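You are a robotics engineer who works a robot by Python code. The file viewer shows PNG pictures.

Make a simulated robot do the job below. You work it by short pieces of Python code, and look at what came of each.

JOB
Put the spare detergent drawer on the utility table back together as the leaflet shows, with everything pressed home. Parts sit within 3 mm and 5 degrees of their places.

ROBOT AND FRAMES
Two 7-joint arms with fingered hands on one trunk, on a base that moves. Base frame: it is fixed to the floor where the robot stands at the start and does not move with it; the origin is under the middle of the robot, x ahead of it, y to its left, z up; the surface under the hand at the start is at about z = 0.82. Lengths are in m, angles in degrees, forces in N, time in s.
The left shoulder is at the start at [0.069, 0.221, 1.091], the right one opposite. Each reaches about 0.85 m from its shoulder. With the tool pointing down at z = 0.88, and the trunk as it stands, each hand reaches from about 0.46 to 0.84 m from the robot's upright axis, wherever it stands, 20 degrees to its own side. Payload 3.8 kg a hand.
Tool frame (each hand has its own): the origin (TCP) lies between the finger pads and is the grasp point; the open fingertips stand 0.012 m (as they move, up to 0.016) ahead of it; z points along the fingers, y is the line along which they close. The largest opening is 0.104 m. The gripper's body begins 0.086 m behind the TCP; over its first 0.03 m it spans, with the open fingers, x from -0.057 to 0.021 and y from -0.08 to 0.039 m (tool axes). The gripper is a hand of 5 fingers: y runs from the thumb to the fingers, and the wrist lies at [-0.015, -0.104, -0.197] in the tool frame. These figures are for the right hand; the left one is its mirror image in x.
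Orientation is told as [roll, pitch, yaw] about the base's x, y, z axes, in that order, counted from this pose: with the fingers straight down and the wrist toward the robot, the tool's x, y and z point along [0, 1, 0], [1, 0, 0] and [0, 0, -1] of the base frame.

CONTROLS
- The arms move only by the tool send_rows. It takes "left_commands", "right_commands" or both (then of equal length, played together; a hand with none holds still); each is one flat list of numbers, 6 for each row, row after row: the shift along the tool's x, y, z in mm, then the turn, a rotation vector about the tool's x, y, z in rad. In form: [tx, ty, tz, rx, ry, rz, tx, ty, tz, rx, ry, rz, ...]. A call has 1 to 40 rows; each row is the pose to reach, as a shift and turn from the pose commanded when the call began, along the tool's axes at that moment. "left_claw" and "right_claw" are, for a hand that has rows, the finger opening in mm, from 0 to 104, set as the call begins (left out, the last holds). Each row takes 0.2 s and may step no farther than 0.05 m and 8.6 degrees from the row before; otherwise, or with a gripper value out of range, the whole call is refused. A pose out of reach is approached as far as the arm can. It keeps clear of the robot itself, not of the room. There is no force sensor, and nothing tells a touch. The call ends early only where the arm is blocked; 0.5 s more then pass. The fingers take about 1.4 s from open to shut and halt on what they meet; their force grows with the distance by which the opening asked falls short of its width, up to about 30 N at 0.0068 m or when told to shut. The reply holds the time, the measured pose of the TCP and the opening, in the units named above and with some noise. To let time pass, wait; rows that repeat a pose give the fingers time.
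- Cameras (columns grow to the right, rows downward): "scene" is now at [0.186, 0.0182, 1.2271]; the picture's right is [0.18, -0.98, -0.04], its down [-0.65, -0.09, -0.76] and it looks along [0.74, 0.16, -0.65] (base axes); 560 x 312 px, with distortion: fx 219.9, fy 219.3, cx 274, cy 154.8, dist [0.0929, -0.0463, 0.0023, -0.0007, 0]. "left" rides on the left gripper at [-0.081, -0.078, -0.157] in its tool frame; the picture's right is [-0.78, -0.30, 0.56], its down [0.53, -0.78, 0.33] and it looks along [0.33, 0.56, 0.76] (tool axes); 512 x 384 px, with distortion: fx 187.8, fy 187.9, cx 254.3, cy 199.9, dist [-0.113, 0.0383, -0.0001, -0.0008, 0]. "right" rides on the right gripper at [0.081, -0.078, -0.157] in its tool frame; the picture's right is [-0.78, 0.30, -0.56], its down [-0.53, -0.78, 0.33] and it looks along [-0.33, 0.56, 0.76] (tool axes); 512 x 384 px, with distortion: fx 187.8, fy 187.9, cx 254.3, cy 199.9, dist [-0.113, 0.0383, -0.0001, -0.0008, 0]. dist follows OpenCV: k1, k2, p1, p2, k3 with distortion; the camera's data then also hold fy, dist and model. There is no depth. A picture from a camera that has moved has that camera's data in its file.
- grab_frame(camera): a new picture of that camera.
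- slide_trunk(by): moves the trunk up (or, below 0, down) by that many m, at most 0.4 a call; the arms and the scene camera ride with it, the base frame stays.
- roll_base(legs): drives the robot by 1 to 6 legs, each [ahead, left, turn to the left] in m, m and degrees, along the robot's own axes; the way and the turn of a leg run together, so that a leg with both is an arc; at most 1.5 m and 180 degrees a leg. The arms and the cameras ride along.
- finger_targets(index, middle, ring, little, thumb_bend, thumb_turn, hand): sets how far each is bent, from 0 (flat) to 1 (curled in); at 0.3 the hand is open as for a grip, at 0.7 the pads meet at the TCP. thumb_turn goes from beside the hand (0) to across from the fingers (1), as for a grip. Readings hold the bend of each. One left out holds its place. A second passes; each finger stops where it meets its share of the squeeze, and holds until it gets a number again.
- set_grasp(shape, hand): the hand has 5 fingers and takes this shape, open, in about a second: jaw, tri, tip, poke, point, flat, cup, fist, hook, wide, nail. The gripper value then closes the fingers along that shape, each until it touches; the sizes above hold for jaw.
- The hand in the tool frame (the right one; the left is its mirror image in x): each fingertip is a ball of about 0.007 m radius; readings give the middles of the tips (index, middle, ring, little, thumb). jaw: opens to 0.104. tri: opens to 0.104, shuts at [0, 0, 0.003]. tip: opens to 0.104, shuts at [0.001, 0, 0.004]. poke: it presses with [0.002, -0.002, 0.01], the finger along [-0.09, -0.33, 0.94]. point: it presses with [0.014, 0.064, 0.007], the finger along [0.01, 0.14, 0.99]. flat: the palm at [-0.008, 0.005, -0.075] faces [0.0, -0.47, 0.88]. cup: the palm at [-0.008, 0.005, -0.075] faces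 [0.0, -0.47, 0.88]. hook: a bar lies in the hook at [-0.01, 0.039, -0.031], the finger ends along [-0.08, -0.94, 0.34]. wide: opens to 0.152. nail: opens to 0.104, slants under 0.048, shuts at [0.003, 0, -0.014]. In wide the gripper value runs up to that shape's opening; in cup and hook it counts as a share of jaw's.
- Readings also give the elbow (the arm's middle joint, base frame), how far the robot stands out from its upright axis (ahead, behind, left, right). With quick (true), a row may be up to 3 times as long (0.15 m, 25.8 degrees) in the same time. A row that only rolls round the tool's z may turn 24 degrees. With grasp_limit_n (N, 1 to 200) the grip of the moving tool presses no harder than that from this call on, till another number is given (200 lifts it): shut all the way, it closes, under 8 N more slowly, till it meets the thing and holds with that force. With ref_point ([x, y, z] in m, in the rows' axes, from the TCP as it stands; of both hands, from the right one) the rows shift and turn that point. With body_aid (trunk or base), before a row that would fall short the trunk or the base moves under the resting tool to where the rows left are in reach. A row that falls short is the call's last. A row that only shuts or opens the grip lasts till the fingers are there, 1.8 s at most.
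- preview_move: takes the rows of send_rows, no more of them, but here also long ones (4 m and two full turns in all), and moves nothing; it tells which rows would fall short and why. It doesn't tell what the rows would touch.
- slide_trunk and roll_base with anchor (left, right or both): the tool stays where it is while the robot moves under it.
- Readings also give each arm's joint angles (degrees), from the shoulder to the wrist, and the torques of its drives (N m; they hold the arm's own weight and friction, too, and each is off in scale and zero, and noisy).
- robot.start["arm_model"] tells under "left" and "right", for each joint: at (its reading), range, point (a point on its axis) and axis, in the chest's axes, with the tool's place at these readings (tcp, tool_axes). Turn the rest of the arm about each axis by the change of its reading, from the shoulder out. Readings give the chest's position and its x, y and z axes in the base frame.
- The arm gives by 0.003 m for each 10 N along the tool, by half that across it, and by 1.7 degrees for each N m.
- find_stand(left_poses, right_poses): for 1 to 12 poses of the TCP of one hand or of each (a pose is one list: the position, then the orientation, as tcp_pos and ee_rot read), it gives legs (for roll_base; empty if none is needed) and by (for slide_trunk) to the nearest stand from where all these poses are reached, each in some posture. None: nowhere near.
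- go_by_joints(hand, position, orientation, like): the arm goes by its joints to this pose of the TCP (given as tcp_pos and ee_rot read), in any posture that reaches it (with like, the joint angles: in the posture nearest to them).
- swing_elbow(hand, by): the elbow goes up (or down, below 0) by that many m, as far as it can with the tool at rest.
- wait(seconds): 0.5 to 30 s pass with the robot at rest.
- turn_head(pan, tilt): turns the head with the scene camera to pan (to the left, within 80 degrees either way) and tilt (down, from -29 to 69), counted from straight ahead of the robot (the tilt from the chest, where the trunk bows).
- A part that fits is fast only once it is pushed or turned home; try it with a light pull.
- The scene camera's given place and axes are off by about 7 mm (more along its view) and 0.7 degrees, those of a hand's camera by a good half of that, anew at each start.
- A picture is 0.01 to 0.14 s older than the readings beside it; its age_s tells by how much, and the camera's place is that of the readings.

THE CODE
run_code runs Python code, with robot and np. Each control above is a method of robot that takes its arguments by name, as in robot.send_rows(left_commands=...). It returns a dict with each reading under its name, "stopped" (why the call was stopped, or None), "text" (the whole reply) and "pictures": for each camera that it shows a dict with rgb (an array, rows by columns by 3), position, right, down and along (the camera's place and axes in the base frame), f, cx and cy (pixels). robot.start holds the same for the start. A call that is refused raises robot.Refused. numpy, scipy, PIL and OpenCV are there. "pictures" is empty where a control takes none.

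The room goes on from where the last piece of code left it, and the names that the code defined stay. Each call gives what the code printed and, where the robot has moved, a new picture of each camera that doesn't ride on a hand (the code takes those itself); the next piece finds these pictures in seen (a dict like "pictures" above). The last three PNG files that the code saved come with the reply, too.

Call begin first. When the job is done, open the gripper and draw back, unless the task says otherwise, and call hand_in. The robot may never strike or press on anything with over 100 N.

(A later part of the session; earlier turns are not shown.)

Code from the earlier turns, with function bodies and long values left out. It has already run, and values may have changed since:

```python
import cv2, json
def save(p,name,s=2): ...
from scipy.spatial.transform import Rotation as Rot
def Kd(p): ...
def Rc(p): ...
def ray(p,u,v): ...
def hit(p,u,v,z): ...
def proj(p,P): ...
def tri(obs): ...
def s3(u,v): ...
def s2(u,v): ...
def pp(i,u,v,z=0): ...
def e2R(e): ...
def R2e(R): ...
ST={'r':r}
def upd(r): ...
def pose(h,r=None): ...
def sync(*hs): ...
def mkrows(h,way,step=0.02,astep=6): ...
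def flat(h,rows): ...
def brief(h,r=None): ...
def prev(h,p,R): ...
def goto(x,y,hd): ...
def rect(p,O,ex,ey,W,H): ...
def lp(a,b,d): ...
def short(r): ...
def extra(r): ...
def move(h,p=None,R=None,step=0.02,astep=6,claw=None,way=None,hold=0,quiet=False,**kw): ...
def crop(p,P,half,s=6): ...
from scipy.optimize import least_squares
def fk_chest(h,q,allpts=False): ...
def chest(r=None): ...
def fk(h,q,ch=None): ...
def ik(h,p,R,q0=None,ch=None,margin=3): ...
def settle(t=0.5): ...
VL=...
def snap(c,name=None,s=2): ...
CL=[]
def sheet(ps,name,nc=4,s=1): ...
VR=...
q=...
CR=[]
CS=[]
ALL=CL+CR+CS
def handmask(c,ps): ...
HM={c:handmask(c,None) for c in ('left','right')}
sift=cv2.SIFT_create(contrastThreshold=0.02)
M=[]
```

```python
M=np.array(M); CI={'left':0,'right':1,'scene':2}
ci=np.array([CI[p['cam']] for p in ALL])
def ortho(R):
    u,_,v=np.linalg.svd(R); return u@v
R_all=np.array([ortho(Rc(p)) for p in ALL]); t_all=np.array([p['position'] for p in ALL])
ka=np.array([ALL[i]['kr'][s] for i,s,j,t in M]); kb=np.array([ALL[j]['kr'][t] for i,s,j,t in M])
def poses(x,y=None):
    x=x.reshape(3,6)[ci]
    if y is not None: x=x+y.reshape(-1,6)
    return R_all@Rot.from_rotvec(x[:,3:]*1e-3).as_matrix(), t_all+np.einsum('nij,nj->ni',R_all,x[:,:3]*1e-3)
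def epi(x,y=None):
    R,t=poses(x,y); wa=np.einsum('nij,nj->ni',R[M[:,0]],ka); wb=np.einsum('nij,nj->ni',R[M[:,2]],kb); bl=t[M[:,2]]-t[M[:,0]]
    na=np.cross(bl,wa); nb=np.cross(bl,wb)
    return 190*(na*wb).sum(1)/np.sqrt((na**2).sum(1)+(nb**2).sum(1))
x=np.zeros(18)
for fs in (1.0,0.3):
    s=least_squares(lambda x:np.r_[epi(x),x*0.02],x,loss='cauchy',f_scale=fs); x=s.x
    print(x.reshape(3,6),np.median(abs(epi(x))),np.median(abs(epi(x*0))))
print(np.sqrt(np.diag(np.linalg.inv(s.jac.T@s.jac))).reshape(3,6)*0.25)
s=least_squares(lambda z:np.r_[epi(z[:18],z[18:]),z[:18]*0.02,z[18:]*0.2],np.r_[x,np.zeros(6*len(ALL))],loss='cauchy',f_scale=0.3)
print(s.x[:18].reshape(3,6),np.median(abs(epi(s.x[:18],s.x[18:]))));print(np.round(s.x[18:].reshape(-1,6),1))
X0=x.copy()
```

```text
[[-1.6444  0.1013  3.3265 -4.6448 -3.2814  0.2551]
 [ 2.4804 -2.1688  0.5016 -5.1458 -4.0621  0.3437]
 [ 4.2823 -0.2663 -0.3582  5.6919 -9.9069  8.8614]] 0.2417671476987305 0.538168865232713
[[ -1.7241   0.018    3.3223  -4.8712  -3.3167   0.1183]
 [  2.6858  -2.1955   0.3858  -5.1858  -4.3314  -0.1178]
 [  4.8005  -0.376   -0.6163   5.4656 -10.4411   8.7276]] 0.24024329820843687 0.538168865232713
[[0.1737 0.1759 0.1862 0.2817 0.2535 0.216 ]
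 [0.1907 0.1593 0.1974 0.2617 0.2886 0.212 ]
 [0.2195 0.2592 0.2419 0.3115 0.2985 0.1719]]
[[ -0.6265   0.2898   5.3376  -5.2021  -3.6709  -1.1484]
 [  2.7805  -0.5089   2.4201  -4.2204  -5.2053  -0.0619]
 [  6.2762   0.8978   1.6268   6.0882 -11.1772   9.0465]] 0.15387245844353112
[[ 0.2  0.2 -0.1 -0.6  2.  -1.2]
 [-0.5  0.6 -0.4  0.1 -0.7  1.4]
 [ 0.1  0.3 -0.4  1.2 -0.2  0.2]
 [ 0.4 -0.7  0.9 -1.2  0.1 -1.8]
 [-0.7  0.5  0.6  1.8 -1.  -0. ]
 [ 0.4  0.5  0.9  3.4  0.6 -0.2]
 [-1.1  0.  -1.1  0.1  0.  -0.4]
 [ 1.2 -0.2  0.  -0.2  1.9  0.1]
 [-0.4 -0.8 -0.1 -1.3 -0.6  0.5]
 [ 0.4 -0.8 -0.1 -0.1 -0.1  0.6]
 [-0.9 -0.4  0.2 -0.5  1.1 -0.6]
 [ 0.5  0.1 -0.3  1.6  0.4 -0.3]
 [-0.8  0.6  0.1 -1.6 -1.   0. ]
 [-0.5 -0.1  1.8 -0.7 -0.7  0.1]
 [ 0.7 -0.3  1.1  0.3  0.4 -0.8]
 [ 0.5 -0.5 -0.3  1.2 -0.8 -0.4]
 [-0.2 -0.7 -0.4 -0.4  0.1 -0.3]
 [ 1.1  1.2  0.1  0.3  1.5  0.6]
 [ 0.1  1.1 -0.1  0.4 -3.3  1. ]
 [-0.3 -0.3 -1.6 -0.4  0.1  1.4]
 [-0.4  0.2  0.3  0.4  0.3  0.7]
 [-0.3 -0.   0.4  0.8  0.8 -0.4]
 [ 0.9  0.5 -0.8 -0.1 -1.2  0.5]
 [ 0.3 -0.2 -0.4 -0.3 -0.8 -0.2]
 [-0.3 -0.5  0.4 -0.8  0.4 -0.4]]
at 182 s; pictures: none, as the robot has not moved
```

```python
Y=s.x[18:].reshape(-1,6)
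MN={}
for c,ps in (('left',CL),('right',CR)):
    MN[c]=(np.mean([p['tool'][c][1].T@(p['position']-p['tool'][c][0]) for p in ps],0),ortho(np.mean([p['tool'][c][1].T@Rc(p) for p in ps],0)))
    print(c,MN[c][0],MN[c][1].T.ravel())
def delta(p,t,R):
    c=p['cam']; tc=t+R@MN[c][0]; RC=R@MN[c][1]; G=ortho(Rc(p))
    return np.r_[G.T@(tc-p['position'])*1000,Rot.from_matrix(G.T@RC).as_rotvec()*1000]
Dc=np.array([delta(p,np.array(v[0]),e2R(v[1])) for p,v in zip(CL+CR,VL+VR)]); Dr=np.array([delta(p,*p['tool'][p['cam']]) for p in CL+CR])
for D in (Dc,Dr):
    D[:10]-=D[:10].mean(0); D[10:]-=D[10:].mean(0); print(D.std(0),[round(np.corrcoef(D[:,k],Y[:20,k])[0,1],2) for k in range(6)],(D-Y[:20]).std(0))
print(Y[:20].std(0))
```

```text
left [-0.0815 -0.078  -0.1577] [-0.7758 -0.2959  0.5574  0.535  -0.7768  0.3322  0.3347  0.5559  0.7609]
right [ 0.0825 -0.0794 -0.1581] [-0.7758  0.2968 -0.5569 -0.5353 -0.7768  0.3317 -0.3342  0.5554  0.7615]
[1.1377 0.7955 0.8719 2.8323 1.562  2.0768] [np.float64(0.57), np.float64(0.39), np.float64(0.79), np.float64(0.41), np.float64(0.17), np.float64(0.01)] [0.937  0.7878 0.5417 2.5793 1.7819 2.2162]
[1.0725 0.9325 0.9681 1.6672 1.5095 1.4218] [np.float64(0.68), np.float64(0.54), np.float64(0.78), np.float64(0.56), np.float64(0.33), np.float64(0.2)] [0.7951 0.7874 0.6086 1.4073 1.5715 1.4819]
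[0.6325 0.5957 0.7452 1.1726 1.167  0.7841]
at 182 s; pictures: none, as the robot has not moved
```

```python
XC=(X0*0.5+s.x[:18]*0.5).reshape(3,6)
def cal(p,y=None):
    q=dict(p); c=p['cam']
    if 'raw' not in p: q['raw']=(np.array(p['position']),ortho(Rc(p)))
    t,G=q['raw']; q0=dict(q,position=t,right=G[:,0],down=G[:,1],along=G[:,2])
    x=XC[CI[c]].copy()
    if c!='scene': x=x+0.5*delta(q0,*p['tool'][c])
    if y is not None: x=x+y
    R=G@Rot.from_rotvec(x[3:]*1e-3).as_matrix()
    q.update(position=t+G@x[:3]*1e-3,right=R[:,0],down=R[:,1],along=R[:,2]); return q
AC=[cal(p) for p in ALL]
def ortho_view(p,c,half,z,res=0.00025,yaw=0):
    a=np.radians(yaw); e1=np.array([np.cos(a),np.sin(a),0]); e2=np.array([-np.sin(a),np.cos(a),0])
    hx,hy=(half,half) if np.isscalar(half) else half
    return rect(p,np.array([c[0],c[1],z])-e1*hx+e2*hy,2*hx*e1,-2*hy*e2,int(2*hx/res),int(2*hy/res))
ims=[ortho_view(AC[i],(0.595,0.21),(0.15,0.11),0.875,0.00032,-12) for i in (1,5,18,19)]
sheet(ims,'c.png',2)
```

```text
at 182 s; pictures: c.png
```

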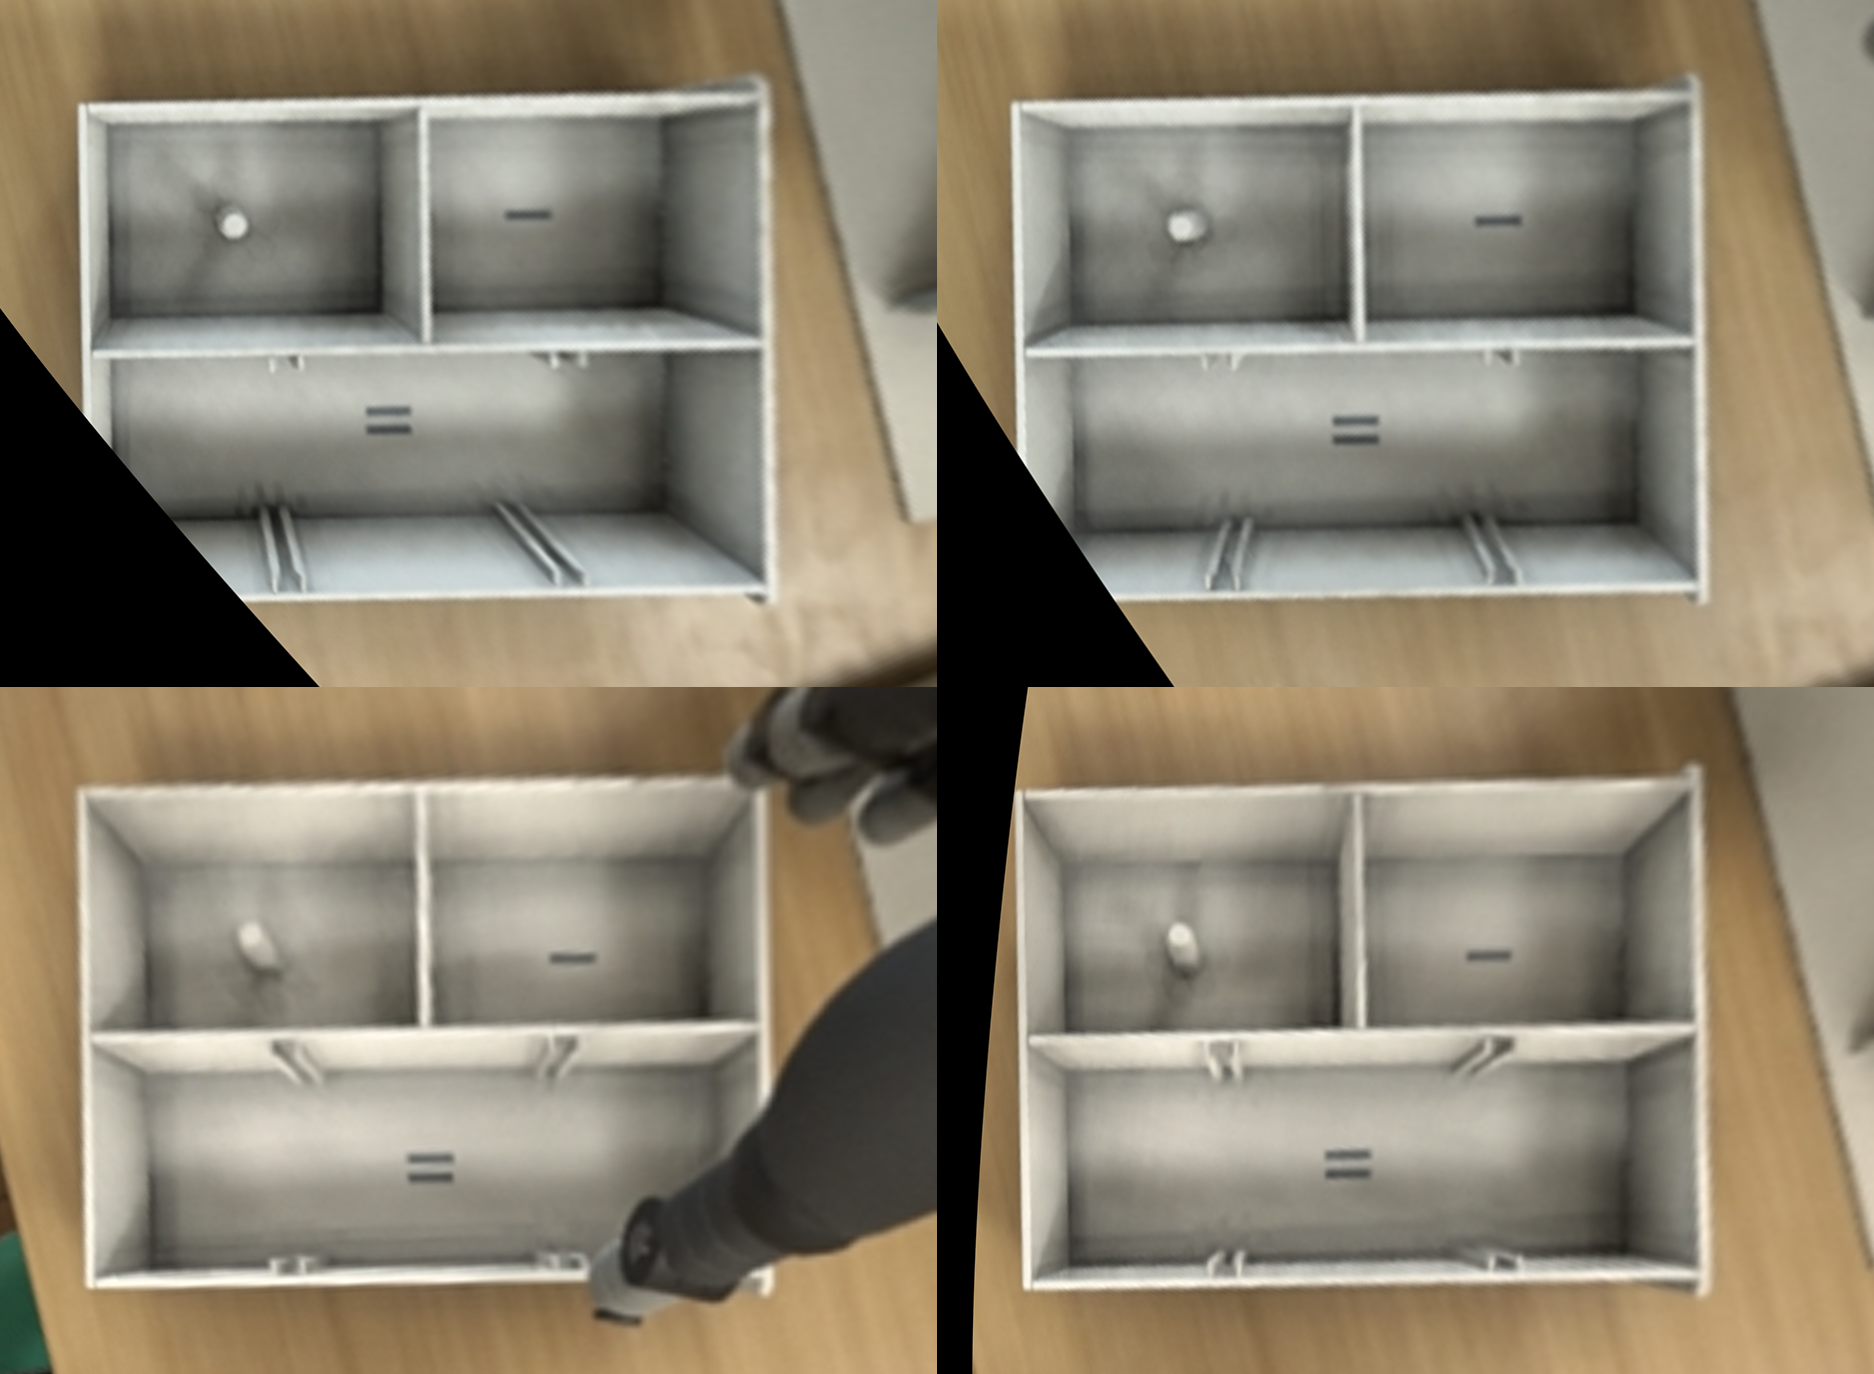

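```python
from scipy.ndimage import map_coordinates, gaussian_filter1d
def Tz(x,y,z,yaw): return np.array([x,y,z],float),Rot.from_euler('z',yaw,degrees=True).as_matrix()
def W(T,P): return T[0]+np.asarray(P,float)*1e-3@T[1].T
def chan(p,mode):
    k='_'+mode
    if k not in p:
        im=p['rgb'].astype(np.float32)
        p[k]={'lum':im@np.array([.2,.4,.4],np.float32),'blue':(im[...,2]-im[...,0]),'red':im[...,0],'b':im[...,2]}[mode]
    return p[k]
def find_edge(p,A,B,out,mode='lum',sign=-1,rng=2.5,thr=6,mask=True):
    """A,B 3D ends of a short piece; out: 3D direction to the outside. returns measured pixel, normal, strength"""
    Mid=(A+B)/2
    if (Mid-p['position'])@p['along']<0.4*np.linalg.norm(Mid-p['position']): return None
    a,b,o,m=proj(p,[A,B,Mid+out*1e-3,Mid]); d=b-a
    if np.linalg.norm(d)<1.5: return None
    n=np.array([-d[1],d[0]])/np.linalg.norm(d)
    if n@(o-m)<0: n=-n
    H,Wd=p['rgb'].shape[:2]
    for z in (a,b):
        if not(5<z[0]<Wd-6 and 5<z[1]<H-6): return None
        if mask is True and p['cam']!='scene' and HM[p['cam']][int(z[1]),int(z[0])]: return None
    ss=np.arange(-rng-1,rng+1.01,0.1); pts=proj(p,A+(B-A)*np.linspace(0,1,9)[:,None])
    G=pts[:,None,:]+ss[None,:,None]*n
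    pr=map_coordinates(chan(p,mode),[G[...,1],G[...,0]],order=3,mode='nearest',prefilter=True).mean(0) if False else cv2.remap(chan(p,mode),G[...,0].astype(np.float32),G[...,1].astype(np.float32),cv2.INTER_CUBIC).mean(0)
    g=gaussian_filter1d(pr,4,order=1,mode='nearest')*10
    g=abs(g) if sign==0 else g*sign
    g2=g[10:-10]; k=int(np.argmax(g2))
    if k==0 or k==len(g2)-1 or g2[k]<thr: return None
    return m+n*ss[10+k],n,g2[k]
def projf(R,t,K,d,P):
    Q=np.einsum('nji,nj->ni',R,P-t); x=Q[:,0]/Q[:,2]; y=Q[:,1]/Q[:,2]; r2=x*x+y*y; k=1+d[:,0]*r2+d[:,1]*r2*r2
    xd=x*k+2*d[:,2]*x*y+d[:,3]*(r2+2*x*x); yd=y*k+d[:,2]*(r2+2*y*y)+2*d[:,3]*x*y
    return np.c_[K[:,0]*xd+K[:,2],K[:,1]*yd+K[:,3]]
def intr(ps): return np.array([[p['f'],p['fy'],p['cx'],p['cy']] for p in ps]),np.array([p['dist'] for p in ps])
# walls: (axis along which it runs, centre parameter index, from, to)
WALLS=[(0,0,-104,104),(0,1,-104,104),(0,2,-104,104),(1,3,-74,74),(1,4,-74,74),(1,5,5,74)]
DP=np.array([581.8,211.9,875,-10.9, 78.7,-78.7,-1.2,-108.7,108.5,0.0, 2.5,0.0])   # x y zrim yaw, wall centres, thickness, px bias
def DT(D): return Tz(D[0]/1e3,D[1]/1e3,D[2]/1e3,D[3])
def wallpt(D,w,s_,side):
    ax,k=WALLS[w][:2]; c=D[4+k]+side*D[10]/2
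    return [s_,c,0] if ax==0 else [c,s_,0]
def drawer_obs(p,D,rng=2.5,mask=True):
    T=DT(D); cam=T[1].T@(p['position']-T[0])*1000; o=[]
    for w,(ax,k,a,b) in enumerate(WALLS):
        side=1 if cam[1-ax]<D[4+k] else -1
        n=int((b-a)/14); e=np.linspace(a,b,n+1)
        for i in range(n):
            m=find_edge(p,W(T,wallpt(D,w,e[i],side)),W(T,wallpt(D,w,e[i+1],side)),T[1][:,1-ax]*side,'b',-1,rng,8,mask)
            if m: o.append((w,(e[i]+e[i+1])/2,side,*m[0],*m[1],m[2]))
    return np.array(o).reshape(-1,8)
def drawer_pts(D,O):
    w=O[:,0].astype(int); ax=np.array([x[0] for x in WALLS])[w]; c=D[4+w]+O[:,2]*D[10]/2
    return W(DT(D),np.c_[np.where(ax==0,O[:,1],c),np.where(ax==0,c,O[:,1]),np.zeros(len(O))])
KK,DD=intr(ALL)
PRI=np.array([0.5*delta(p,*p['tool'][p['cam']]) if p['cam']!='scene' else np.zeros(6) for p in ALL])
from scipy.sparse import lil_matrix
z=np.r_[XC.ravel(),DP,np.zeros(6*len(ALL))]
keep=abs(epi(s.x[:18],s.x[18:]))<1.0
for it in range(3):
    XC=z[:18].reshape(3,6); D=z[18:30]; Yv=z[30:].reshape(-1,6)
    AC=[cal(p,y) for p,y in zip(ALL,Yv)]
    OB=[drawer_obs(p,D,2.5 if it==0 else 1.8) for p in AC]; idx=np.concatenate([[i]*len(o) for i,o in enumerate(OB)]).astype(int); O=np.vstack(OB)
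    def res(z,parts=False):
        y=z[30:].reshape(-1,6); R,t=poses(z[:18],(y+PRI).ravel()); D=z[18:30]
        e=((projf(R[idx],t[idx],KK[idx],DD[idx],drawer_pts(D,O))-O[:,3:5])*O[:,5:7]).sum(1)+D[11]
        ep=epi(z[:18],(y+PRI).ravel())[keep]
        if parts: return e,ep
        def rob(r,c): return np.sign(r)*c*np.sqrt(np.log1p((r/c)**2))
        return np.r_[rob(e,.4)/0.35,rob(ep,.3)/0.6,(y/np.array([.55,.55,.55,1.1,1.1,1.1])).ravel(),z[:18]/10,(D[4]+D[5])*10,(D[7]+D[8]+0.2)*10,(D[10]-2.5)/0.5]
    z=least_squares(res,z,method='lm').x
    e,ep=res(z,True); print(len(e),np.median(abs(e)),np.median(abs(ep)))
XC=z[:18].reshape(3,6); DP=z[18:30].copy(); Yv=z[30:].reshape(-1,6); AC=[cal(p,y) for p,y in zip(ALL,Yv)]
print(XC);print(DP);print(Yv.std(0))
```

```text
1116 0.052230646507124556 0.13827935343337977
1119 0.05347229868942244 0.13859364771617708
1119 0.05296862282800052 0.1381834299219309
[[ -1.1572   0.3212   5.5543  -5.2192  -2.7369  -2.0251]
 [  3.2565  -1.2494   1.8284  -5.0738  -6.2478  -0.8123]
 [  5.8561   0.3349   1.5194   5.3742 -11.2116   8.3792]]
[ 581.3117  211.6315  874.5933  -11.0153   78.5851  -78.5851   -0.0225 -108.8131  108.6131   -0.1607    2.1633    0.3596]
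[0.3004 0.3204 0.3046 0.5831 0.625  0.4876]
at 182 s; pictures: none, as the robot has not moved
```

```python
TD=DT(DP)
def plane_view(p,T,axes,rngA,rngB,off,res=0.1,grid=5,label=None):
    """view of the plane in frame T: axes=(a,b) indexes, third coordinate=off, mm"""
    a,b=axes; c=3-a-b; O=np.zeros(3); O[a]=rngA[0]; O[b]=rngB[1]; O[c]=off
    wA=rngA[1]-rngA[0]; wB=rngB[1]-rngB[0]; Wd,H=int(round(abs(wA)/res)),int(round(abs(wB)/res))
    im=np.ascontiguousarray(rect(p,W(T,O),T[1][:,a]*wA*1e-3,-T[1][:,b]*wB*1e-3,Wd,H))
    if grid:
        for g in np.arange(np.ceil(min(rngA)/grid)*grid,max(rngA)+.01,grid):
            x=int(round((g-rngA[0])/wA*Wd-.5)); big=abs(g/(2*grid)-round(g/(2*grid)))<.01
            cv2.line(im,(x,0),(x,12 if big else 6),(255,0,0),1); cv2.line(im,(x,H),(x,H-(12 if big else 6)),(255,0,0),1)
            if big: cv2.putText(im,'%g'%g,(x-12,26),0,0.42,(255,0,0),1,cv2.LINE_AA)
            for g2 in np.arange(np.ceil(min(rngB)/grid)*grid,max(rngB)+.01,grid):
                y=int(round((rngB[1]-g2)/wB*H-.5)); cv2.circle(im,(x,y),1,(255,0,0),-1)
        for g in np.arange(np.ceil(min(rngB)/grid)*grid,max(rngB)+.01,grid):
            y=int(round((rngB[1]-g)/wB*H-.5)); big=abs(g/(2*grid)-round(g/(2*grid)))<.01
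            if big: cv2.putText(im,'%g'%g,(2,y+4),0,0.42,(255,0,0),1,cv2.LINE_AA)
    if label is not None: cv2.putText(im,str(label),(Wd//2,H-16),0,0.6,(255,255,0),2,cv2.LINE_AA)
    return im
ims=[plane_view(AC[i],TD,(0,2),(-66,-26),(-60,8),-72.5,0.11,5,i) for i in (1,2,4,5,3)]+[plane_view(AC[i],TD,(0,2),(-66,-26),(-60,8),-6,0.11,5,i) for i in (13,14,15,16,7)]
sheet(ims,'c.png',5)
ims=[ortho_view(AC[i],(0.6,-0.06),(0.06,0.05),0.875,0.0002,0) for i in (7,8,9,11,13,14)]
sheet(ims,'c2.png',3)
```

```text
at 182 s; pictures: c.png, c2.png
```

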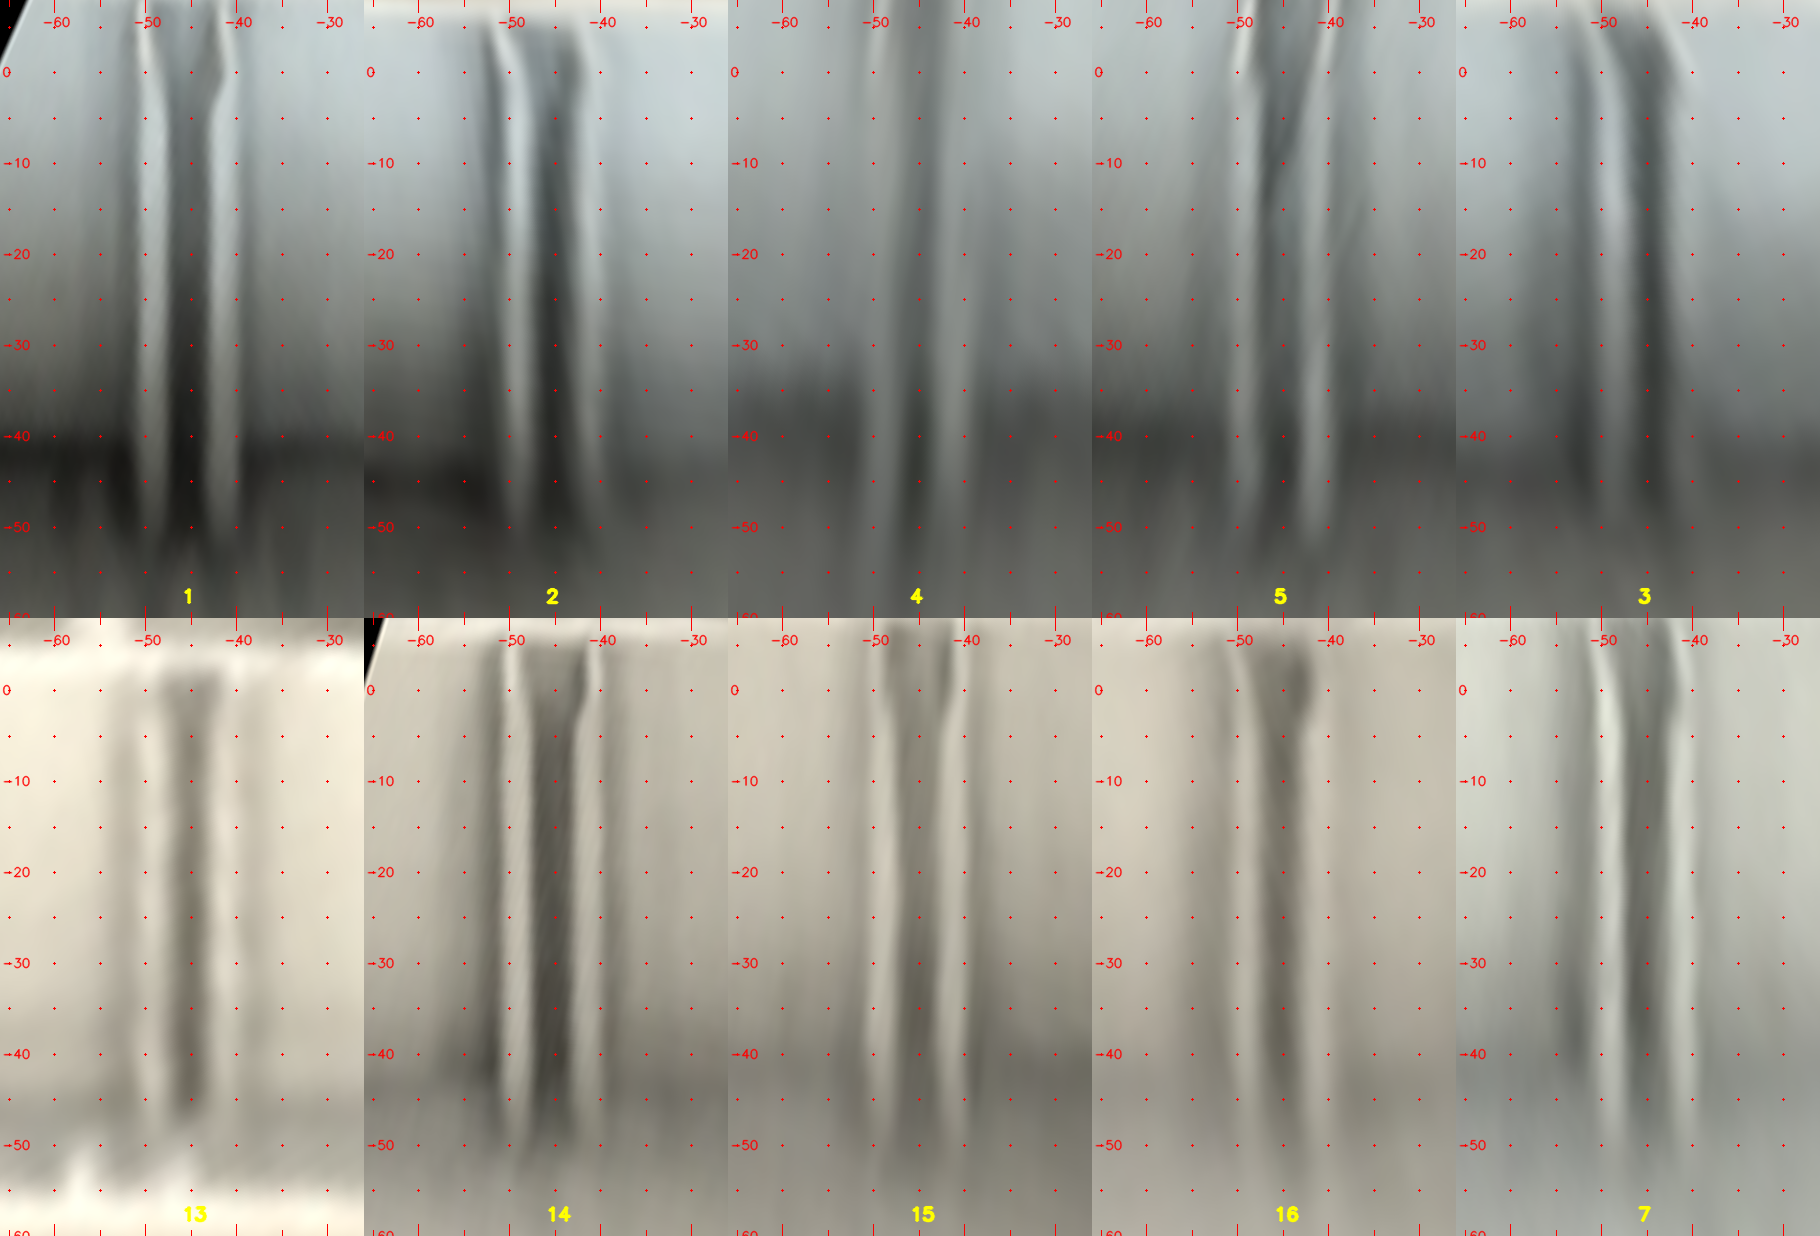

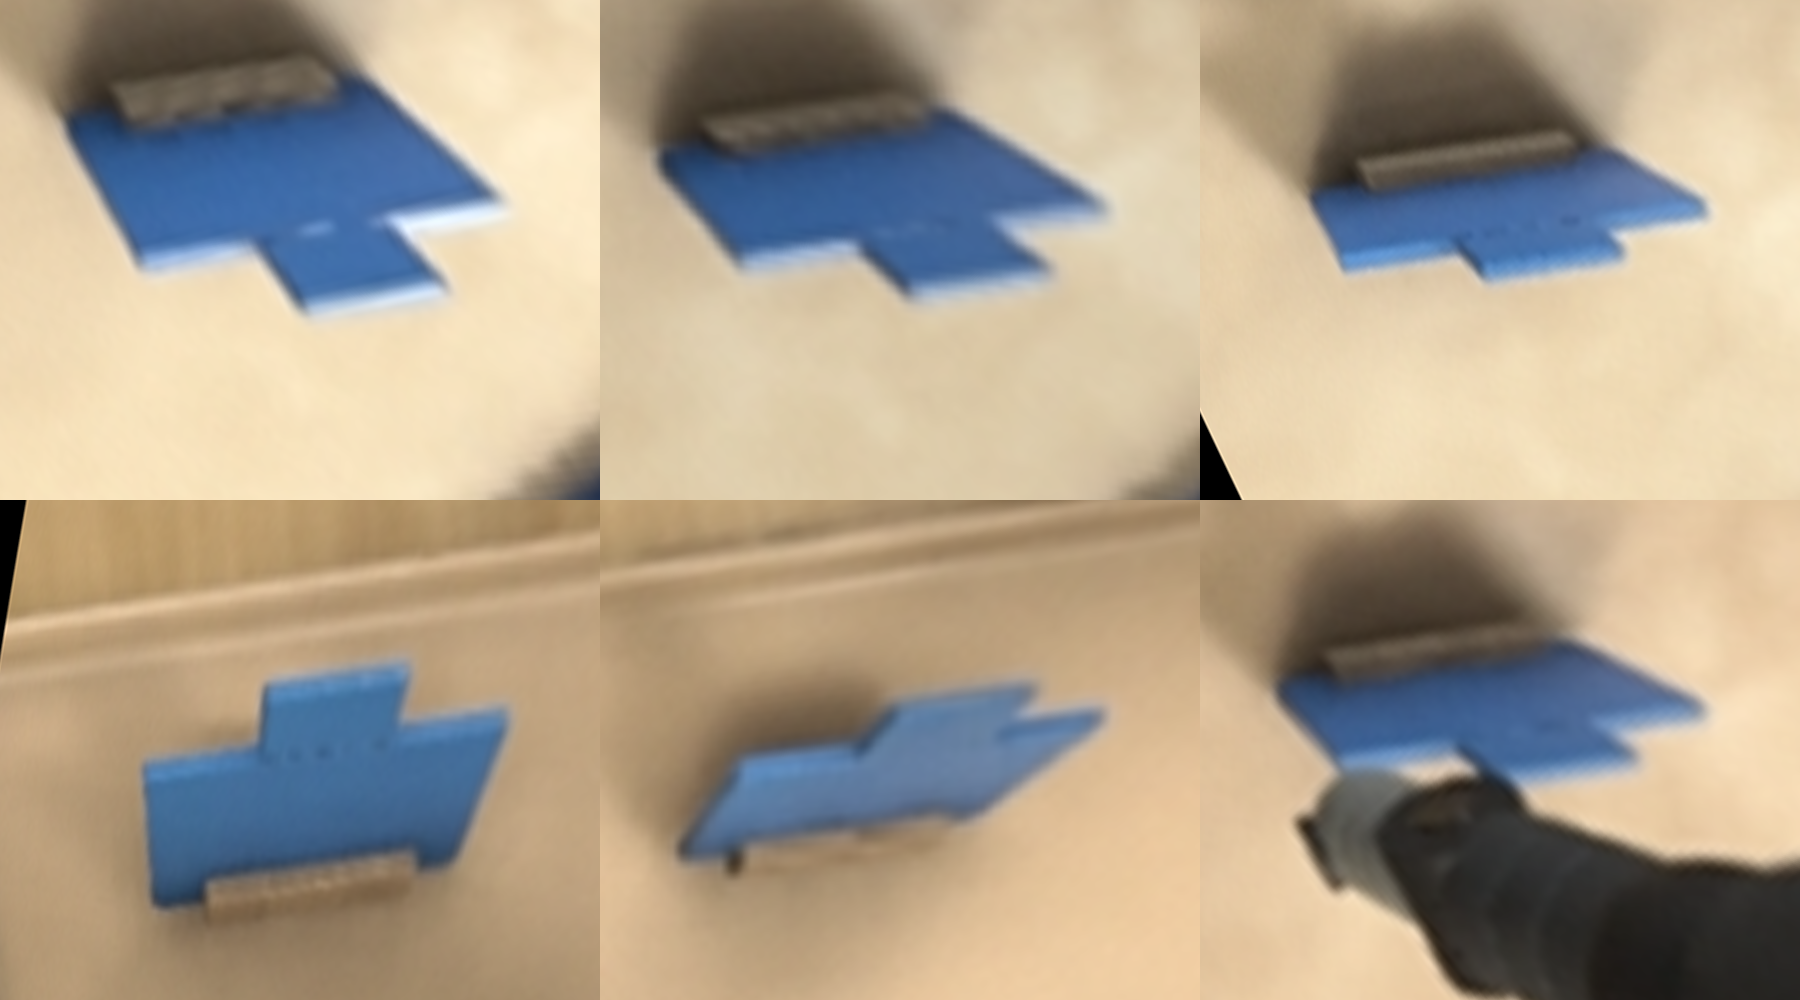

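```python
def prism(poly,z0,z1):
    poly=np.array(poly,float); n=len(poly)
    V=np.r_[np.c_[poly,np.full(n,z0)],np.c_[poly,np.full(n,z1)]]
    F=[list(range(n))[::-1],list(range(n,2*n))]+[[i,(i+1)%n,n+(i+1)%n,n+i] for i in range(n)]
    return V,F
def box(x0,x1,y0,y1,z0,z1): return prism([(x0,y0),(x1,y0),(x1,y1),(x0,y1)],z0,z1)
def cyl(r,z0,z1,n=24,c=(0,0)): return prism([(c[0]+r*np.cos(a),c[1]+r*np.sin(a)) for a in np.arange(n)*2*np.pi/n],z0,z1)
def planes(V,F):
    N=np.array([np.cross(V[f[1]]-V[f[0]],V[f[2]]-V[f[1]]) for f in F]); N/=np.linalg.norm(N,axis=1,keepdims=True)
    return N,np.array([N[i]@V[f[0]] for i,f in enumerate(F)])
def rayhit(o,d,PL,tmax=1e9):
    for N,b in PL:
        nd=N@d; no=b-N@o; t=no/np.where(abs(nd)<1e-12,1e-12,nd)
        t0=max(t[nd<0].max(initial=0),0); t1=t[nd>0].min(initial=1e9)
        if t0<t1 and t0<tmax: return True
    return False
def edges_of(F):
    E={}
    for i,f in enumerate(F):
        for a,b in zip(f,f[1:]+f[:1]): E.setdefault((min(a,b),max(a,b)),[]).append(i)
    return E
def sil_obs(p,T,parts,mode='blue',sign=-1,rng=2.5,thr=6,seg=6,occ=(),mask=True,use=None):
    cam=T[1].T@(p['position']-T[0])*1000; PL=[planes(*x) for x in parts]; PO=[planes(*x) for x in occ]; o=[]
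    for k,(V,F) in enumerate(parts):
        N,b=PL[k]; fr=N@cam>b
        for (i,j),(f,g) in edges_of(F).items():
            if fr[f]==fr[g]: continue
            L=np.linalg.norm(V[j]-V[i]); mg=min(0.2,1.5/L) if L>5 else -0.2; n=max(1,int(L/seg)); e=np.linspace(mg,1-mg,n+1)
            out=np.cross(V[j]-V[i],V[i]-cam); out/=np.linalg.norm(out)
            if out@(V.mean(0)-V[i])>0: out=-out
            for a,c in zip(e[:-1],e[1:]):
                A,B=V[i]+(V[j]-V[i])*a,V[i]+(V[j]-V[i])*c; Mid=(A+B)/2
                if use is not None and not use(Mid): continue
                if any(rayhit(cam,X+out*w-cam,PL) for X in (A,Mid,B) for w in (0.3,2.5)): continue
                if PO and any(rayhit(cam,X+out*w-cam,PO,0.999) for X in (A,B) for w in (-1.5,1.5)): continue
                m=find_edge(p,W(T,A),W(T,B),T[1]@out,mode,sign,rng,thr,mask)
                if m: o.append((k,i,j,(a+c)/2,*m[0],*m[1],m[2]))
    return np.array(o).reshape(-1,9)
def sil_pts(parts,O):
    return np.array([parts[int(k)][0][int(i)]*(1-a)+parts[int(k)][0][int(j)]*a for k,i,j,a in O[:,:4]]).reshape(-1,3)
def dT(T,x): return T[0]+T[1]@x[:3]*1e-3,T[1]@Rot.from_rotvec(np.radians(x[3:6])).as_matrix()
def rob(r,c): return np.sign(r)*c*np.sqrt(np.log1p((r/c)**2))
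def fit(views,T,model,dims,sdim,sT=(20,20,20,10,10,10),rngs=(4,2.5,2),sview=0.4,verbose=True,occ=(),**kw):
    """views: list of pictures, or of (picture, frame in which T is given)"""
    views=[v if isinstance(v,tuple) else (v,(np.zeros(3),np.eye(3))) for v in views]
    dims=np.array(dims,float); nd=len(dims); nv=len(views); z=np.r_[np.zeros(6),dims,np.zeros(3*nv)]
    def Tw(F,z):
        t=dT(T,z[:6]); return F[0]+F[1]@t[0],F[1]@t[1]
    def vp(i,z): return dict(views[i][0],position=views[i][0]['position']+z[6+nd+3*i:9+nd+3*i]*1e-3)
    for p,_ in views:
        chan(p,kw.get('mode','blue'))
    for rng in rngs:
        OB=[sil_obs(vp(i,z),Tw(views[i][1],z),model(z[6:6+nd]),rng=rng,occ=occ,**kw) for i in range(nv)]
        def res(z,raw=False):
            parts=model(z[6:6+nd]); e=[]
            for i,O in enumerate(OB):
                if len(O): e.append(((proj(vp(i,z),W(Tw(views[i][1],z),sil_pts(parts,O)))-O[:,4:6])*O[:,6:8]).sum(1))
            e=np.concatenate(e)
            if raw: return e
            return np.r_[rob(e,0.15*rng)/0.3,z[:6]/np.array(sT),(z[6:6+nd]-dims)/np.array(sdim),z[6+nd:]/np.repeat(np.broadcast_to(sview,nv),3)]
        sol=least_squares(res,z,method='lm',x_scale=1.0,diff_step=None); z=sol.x
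    e=res(z,True); sd=np.sqrt(np.diag(np.linalg.inv(sol.jac.T@sol.jac)))
    if verbose: print('n',[len(o) for o in OB],'med',round(np.median(abs(e)),2),'d',np.round(z[:6],2),'sd',np.round(sd[:6],2),'dims',np.round(z[6:6+nd],2))
    return dT(T,z[:6]),z[6:6+nd]
def showT(T): return np.round(T[0]*1000,1),np.round(Rot.from_matrix(T[1]).as_euler('xyz',degrees=True),2)
def overlay(p,items,center,half=45,s=6,hidden=False):
    im,(u0,v0,_)=crop(p,center,half,s); im=np.ascontiguousarray(im)
    for T,parts,col in items:
        cam=T[1].T@(p['position']-T[0])*1000; PL=[planes(*x) for x in parts]
        for (V,F),(N,b) in zip(parts,PL):
            fr=N@cam>b
            for (i,j),(f,g) in edges_of(F).items():
                if not(fr[f] or fr[g]): continue
                if fr[f]==fr[g] and N[f]@N[g]>0.9: continue
                n=max(2,int(np.linalg.norm(V[j]-V[i])/2)); P=V[i]+(V[j]-V[i])*np.linspace(0,1,n)[:,None]
                uv=(proj(p,W(T,P))-[u0,v0]+.5)*s-.5
                for X,q in zip(P,uv):
                    if 0<=q[0]<im.shape[1] and 0<=q[1]<im.shape[0] and (hidden or not rayhit(cam,X-cam,PL,0.998)):
                        cv2.circle(im,(int(q[0]*16),int(q[1]*16)),12,col,-1,cv2.LINE_AA,4)
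    return im
# divider frame: origin at the middle of its bottom edge, x along its normal, y along its width
def m_div(d): return [box(-d[0]/2,d[0]/2,-d[1]/2,d[1]/2,0,d[2]),box(-d[0]/2,d[0]/2,-d[3]/2,d[3]/2,d[2],d[2]+d[4])]
holder=[box(-7,7,-27,27,-2,9)]
Tdiv=Tz(0.605,-0.0575,0.824,99)
Tdiv,ddiv=fit([AC[i] for i in (2,4,5,7,8,9,10,11,12,13,14,15,19)],Tdiv,m_div,[3,74,51,28,17],[1,3,4,3,4],occ=holder)
print(showT(Tdiv))
sheet([overlay(AC[i],[(Tdiv,m_div(ddiv),(255,0,0))],W(Tdiv,[0,0,35]),50,6) for i in (5,7,9,11,12,13)],'c.png',3)
```

```text
n [34, 34, 15, 33, 31, 28, 15, 34, 32, 30, 13, 21, 34] med 0.1 d [-0.39 -0.35  0.66 -0.05 -0.   -0.66] sd [0.18 0.14 0.34 0.09 0.13 0.1 ] dims [ 3.53 73.36 49.26 26.15 17.25]
(array([605.4, -57.8, 824.7]), array([-0.05, -0.  , 98.34]))
at 182 s; pictures: c.png
```

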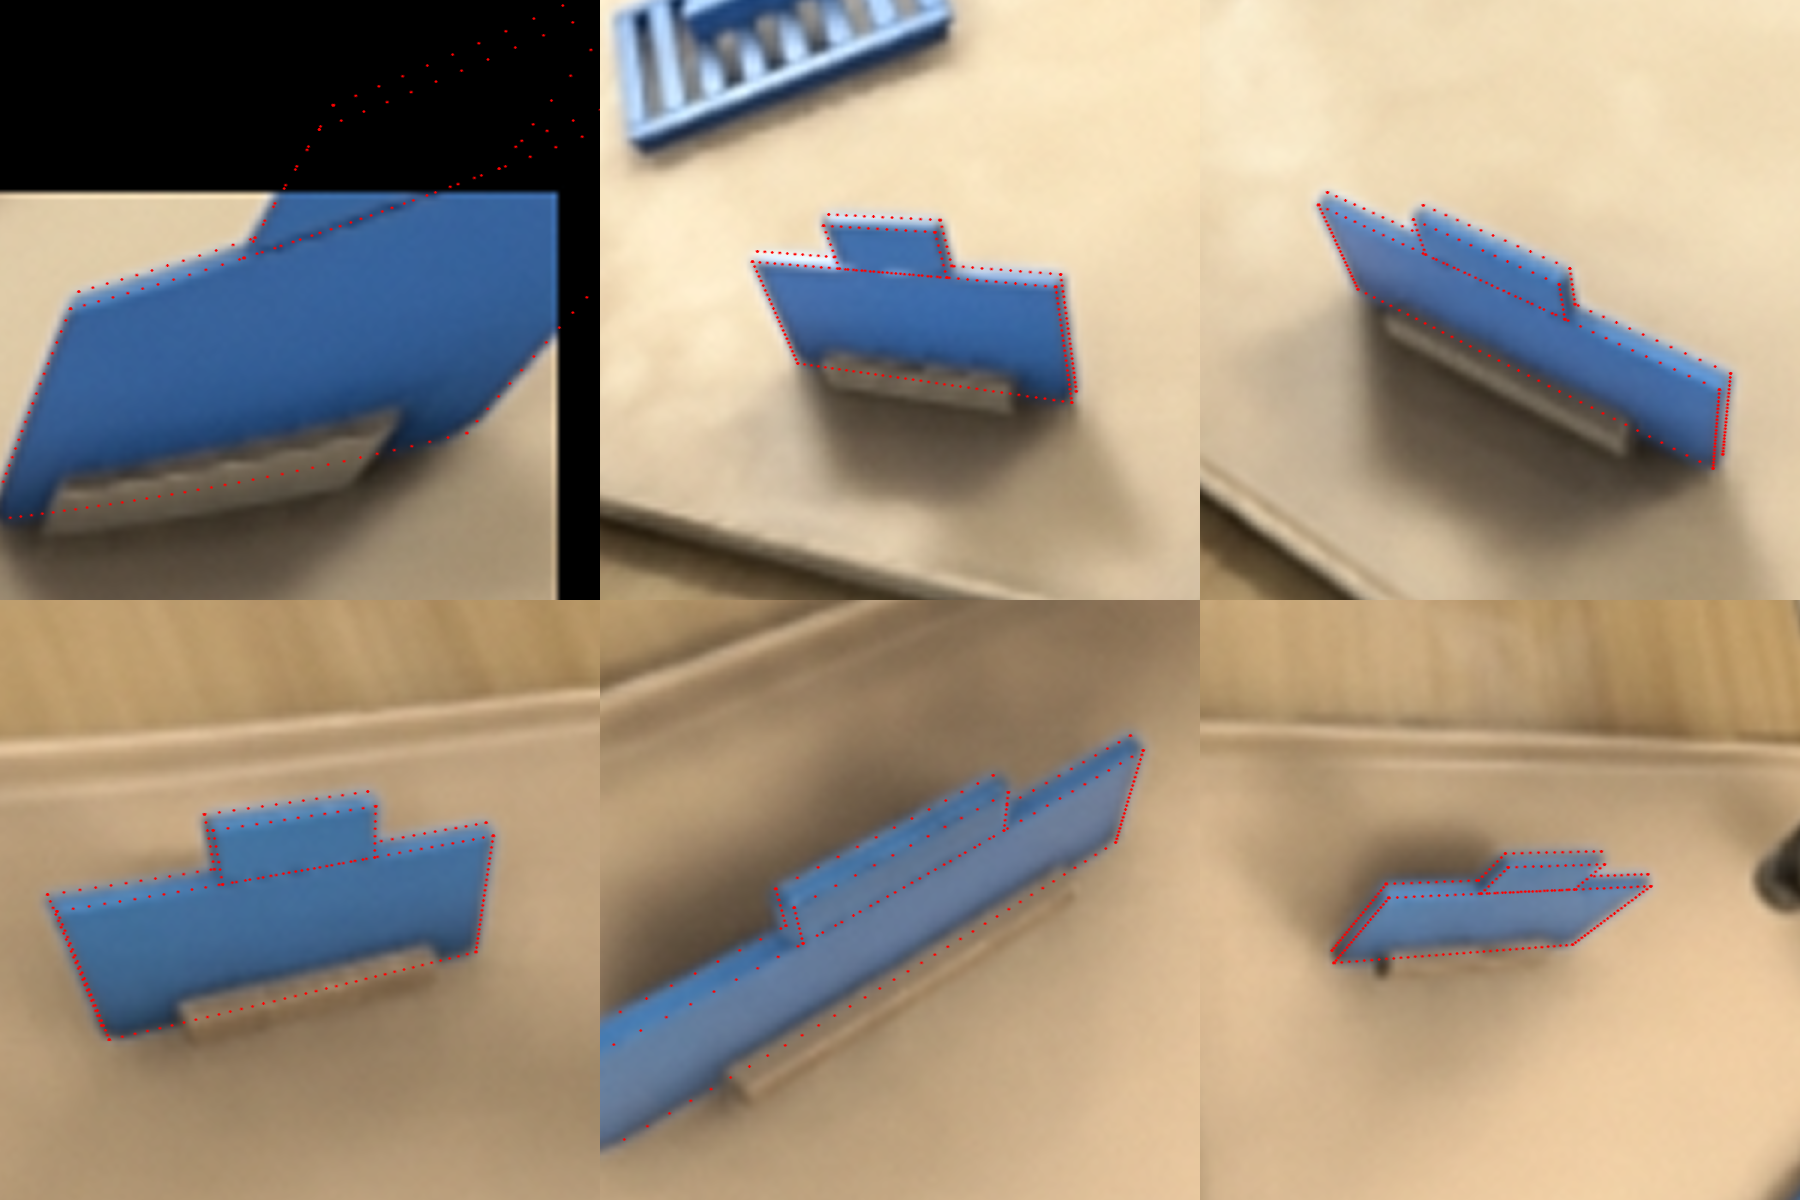

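```python
move('left',[0.58,0.30,1.02],[0,0,-30],step=0.035)
def claw(h,w,lim=None,quiet=False):
    kw={} if lim is None else dict(grasp_limit_n=lim)
    r=move(h,claw=w,quiet=True,**kw); settle(0.5)
    if not quiet: print(ST['r'][h+'_shape'],w,ST['r'][h+'_opening'],ST['r'][h+'_bend'],np.round(np.array(ST['r'][h+'_fingertips'])*1000,1).tolist())
upd(robot.turn_head(pan=35,tilt=25))
ims=[]
for sh in ('tri','tip','jaw'):
    upd(robot.set_grasp(shape=sh,hand='left'))
    for w in (40,20,4):
        claw('left',w)
    ims.append(crop(snap('scene'),pose('left')[0]+[0,0,0.04],60,5)[0]); ims.append(crop(snap('left'),pose('left')[0],100,3)[0])
sheet(ims[0::2]+ims[1::2],'c.png',3)
```

```text
{"left joints allow a turn about the tool's z of": [130.0, -180.0]}
left t 184.2 pos [0.5786, 0.2993, 1.02] rot [0.4, 0.1, -29.9] open 0.1035 stop None | cmd err [-1.4 -0.7  0. ]
tri 40 0.0388 [0.55, 0.54, 0.95, 0.96, 0.56, 1.0] [[-8.7, 27.3, 3.7], [9.1, 26.5, 3.7], [24.7, -6.5, -54.8], [36.9, -7.2, -61.9], [0.3, -27.9, 2.4]]
tri 20 0.0191 [0.63, 0.62, 0.95, 0.96, 0.63, 1.0] [[-8.3, 16.1, 4.4], [9.5, 16.7, 3.8], [25.6, -7.1, -54.8], [35.9, -8.5, -62.3], [0.5, -17.9, 2.7]]
tri 4 0.0035 [0.69, 0.68, 0.95, 0.96, 0.69, 1.0] [[-7.5, 9.3, 3.8], [8.7, 8.5, 3.6], [25.2, -7.7, -56.1], [37.3, -7.7, -62.4], [0.2, -10.1, 3.2]]
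tip 40 0.04 [0.54, 0.93, 0.95, 0.96, 0.55, 1.0] [[-0.8, 27.0, 4.3], [9.8, -3.2, -47.6], [25.8, -7.0, -54.6], [36.5, -8.1, -60.8], [-0.4, -28.0, 2.7]]
tip 20 0.0207 [0.62, 0.93, 0.95, 0.96, 0.62, 1.0] [[0.2, 16.3, 3.6], [9.8, -3.2, -47.6], [25.0, -7.7, -55.4], [35.7, -8.2, -61.9], [0.1, -18.2, 2.8]]
tip 4 0.0034 [0.67, 0.93, 0.95, 0.97, 0.68, 1.0] [[-1.6, 8.9, 4.3], [9.0, -4.0, -46.8], [24.3, -7.0, -54.7], [36.9, -7.7, -62.8], [-0.2, -9.5, 2.7]]
jaw 40 0.0385 [0.54, 0.55, 0.54, 0.54, 0.55, 1.0] [[-6.1, 26.6, 3.6], [10.5, 27.2, 4.6], [28.5, 27.7, 0.9], [42.9, 29.0, -12.6], [0.1, -27.4, 3.0]]
jaw 20 0.021 [0.63, 0.63, 0.62, 0.62, 0.62, 1.0] [[-5.9, 16.9, 2.8], [11.0, 17.3, 3.5], [28.6, 18.1, 1.1], [43.3, 19.8, -11.8], [0.1, -18.3, 3.1]]
jaw 4 0.0042 [0.7, 0.69, 0.68, 0.68, 0.69, 1.0] [[-5.7, 8.4, 4.3], [11.3, 9.5, 4.5], [28.1, 8.9, 1.3], [44.1, 11.8, -12.1], [-0.2, -10.1, 3.1]]
at 207 s; pictures: scene, c.png
```

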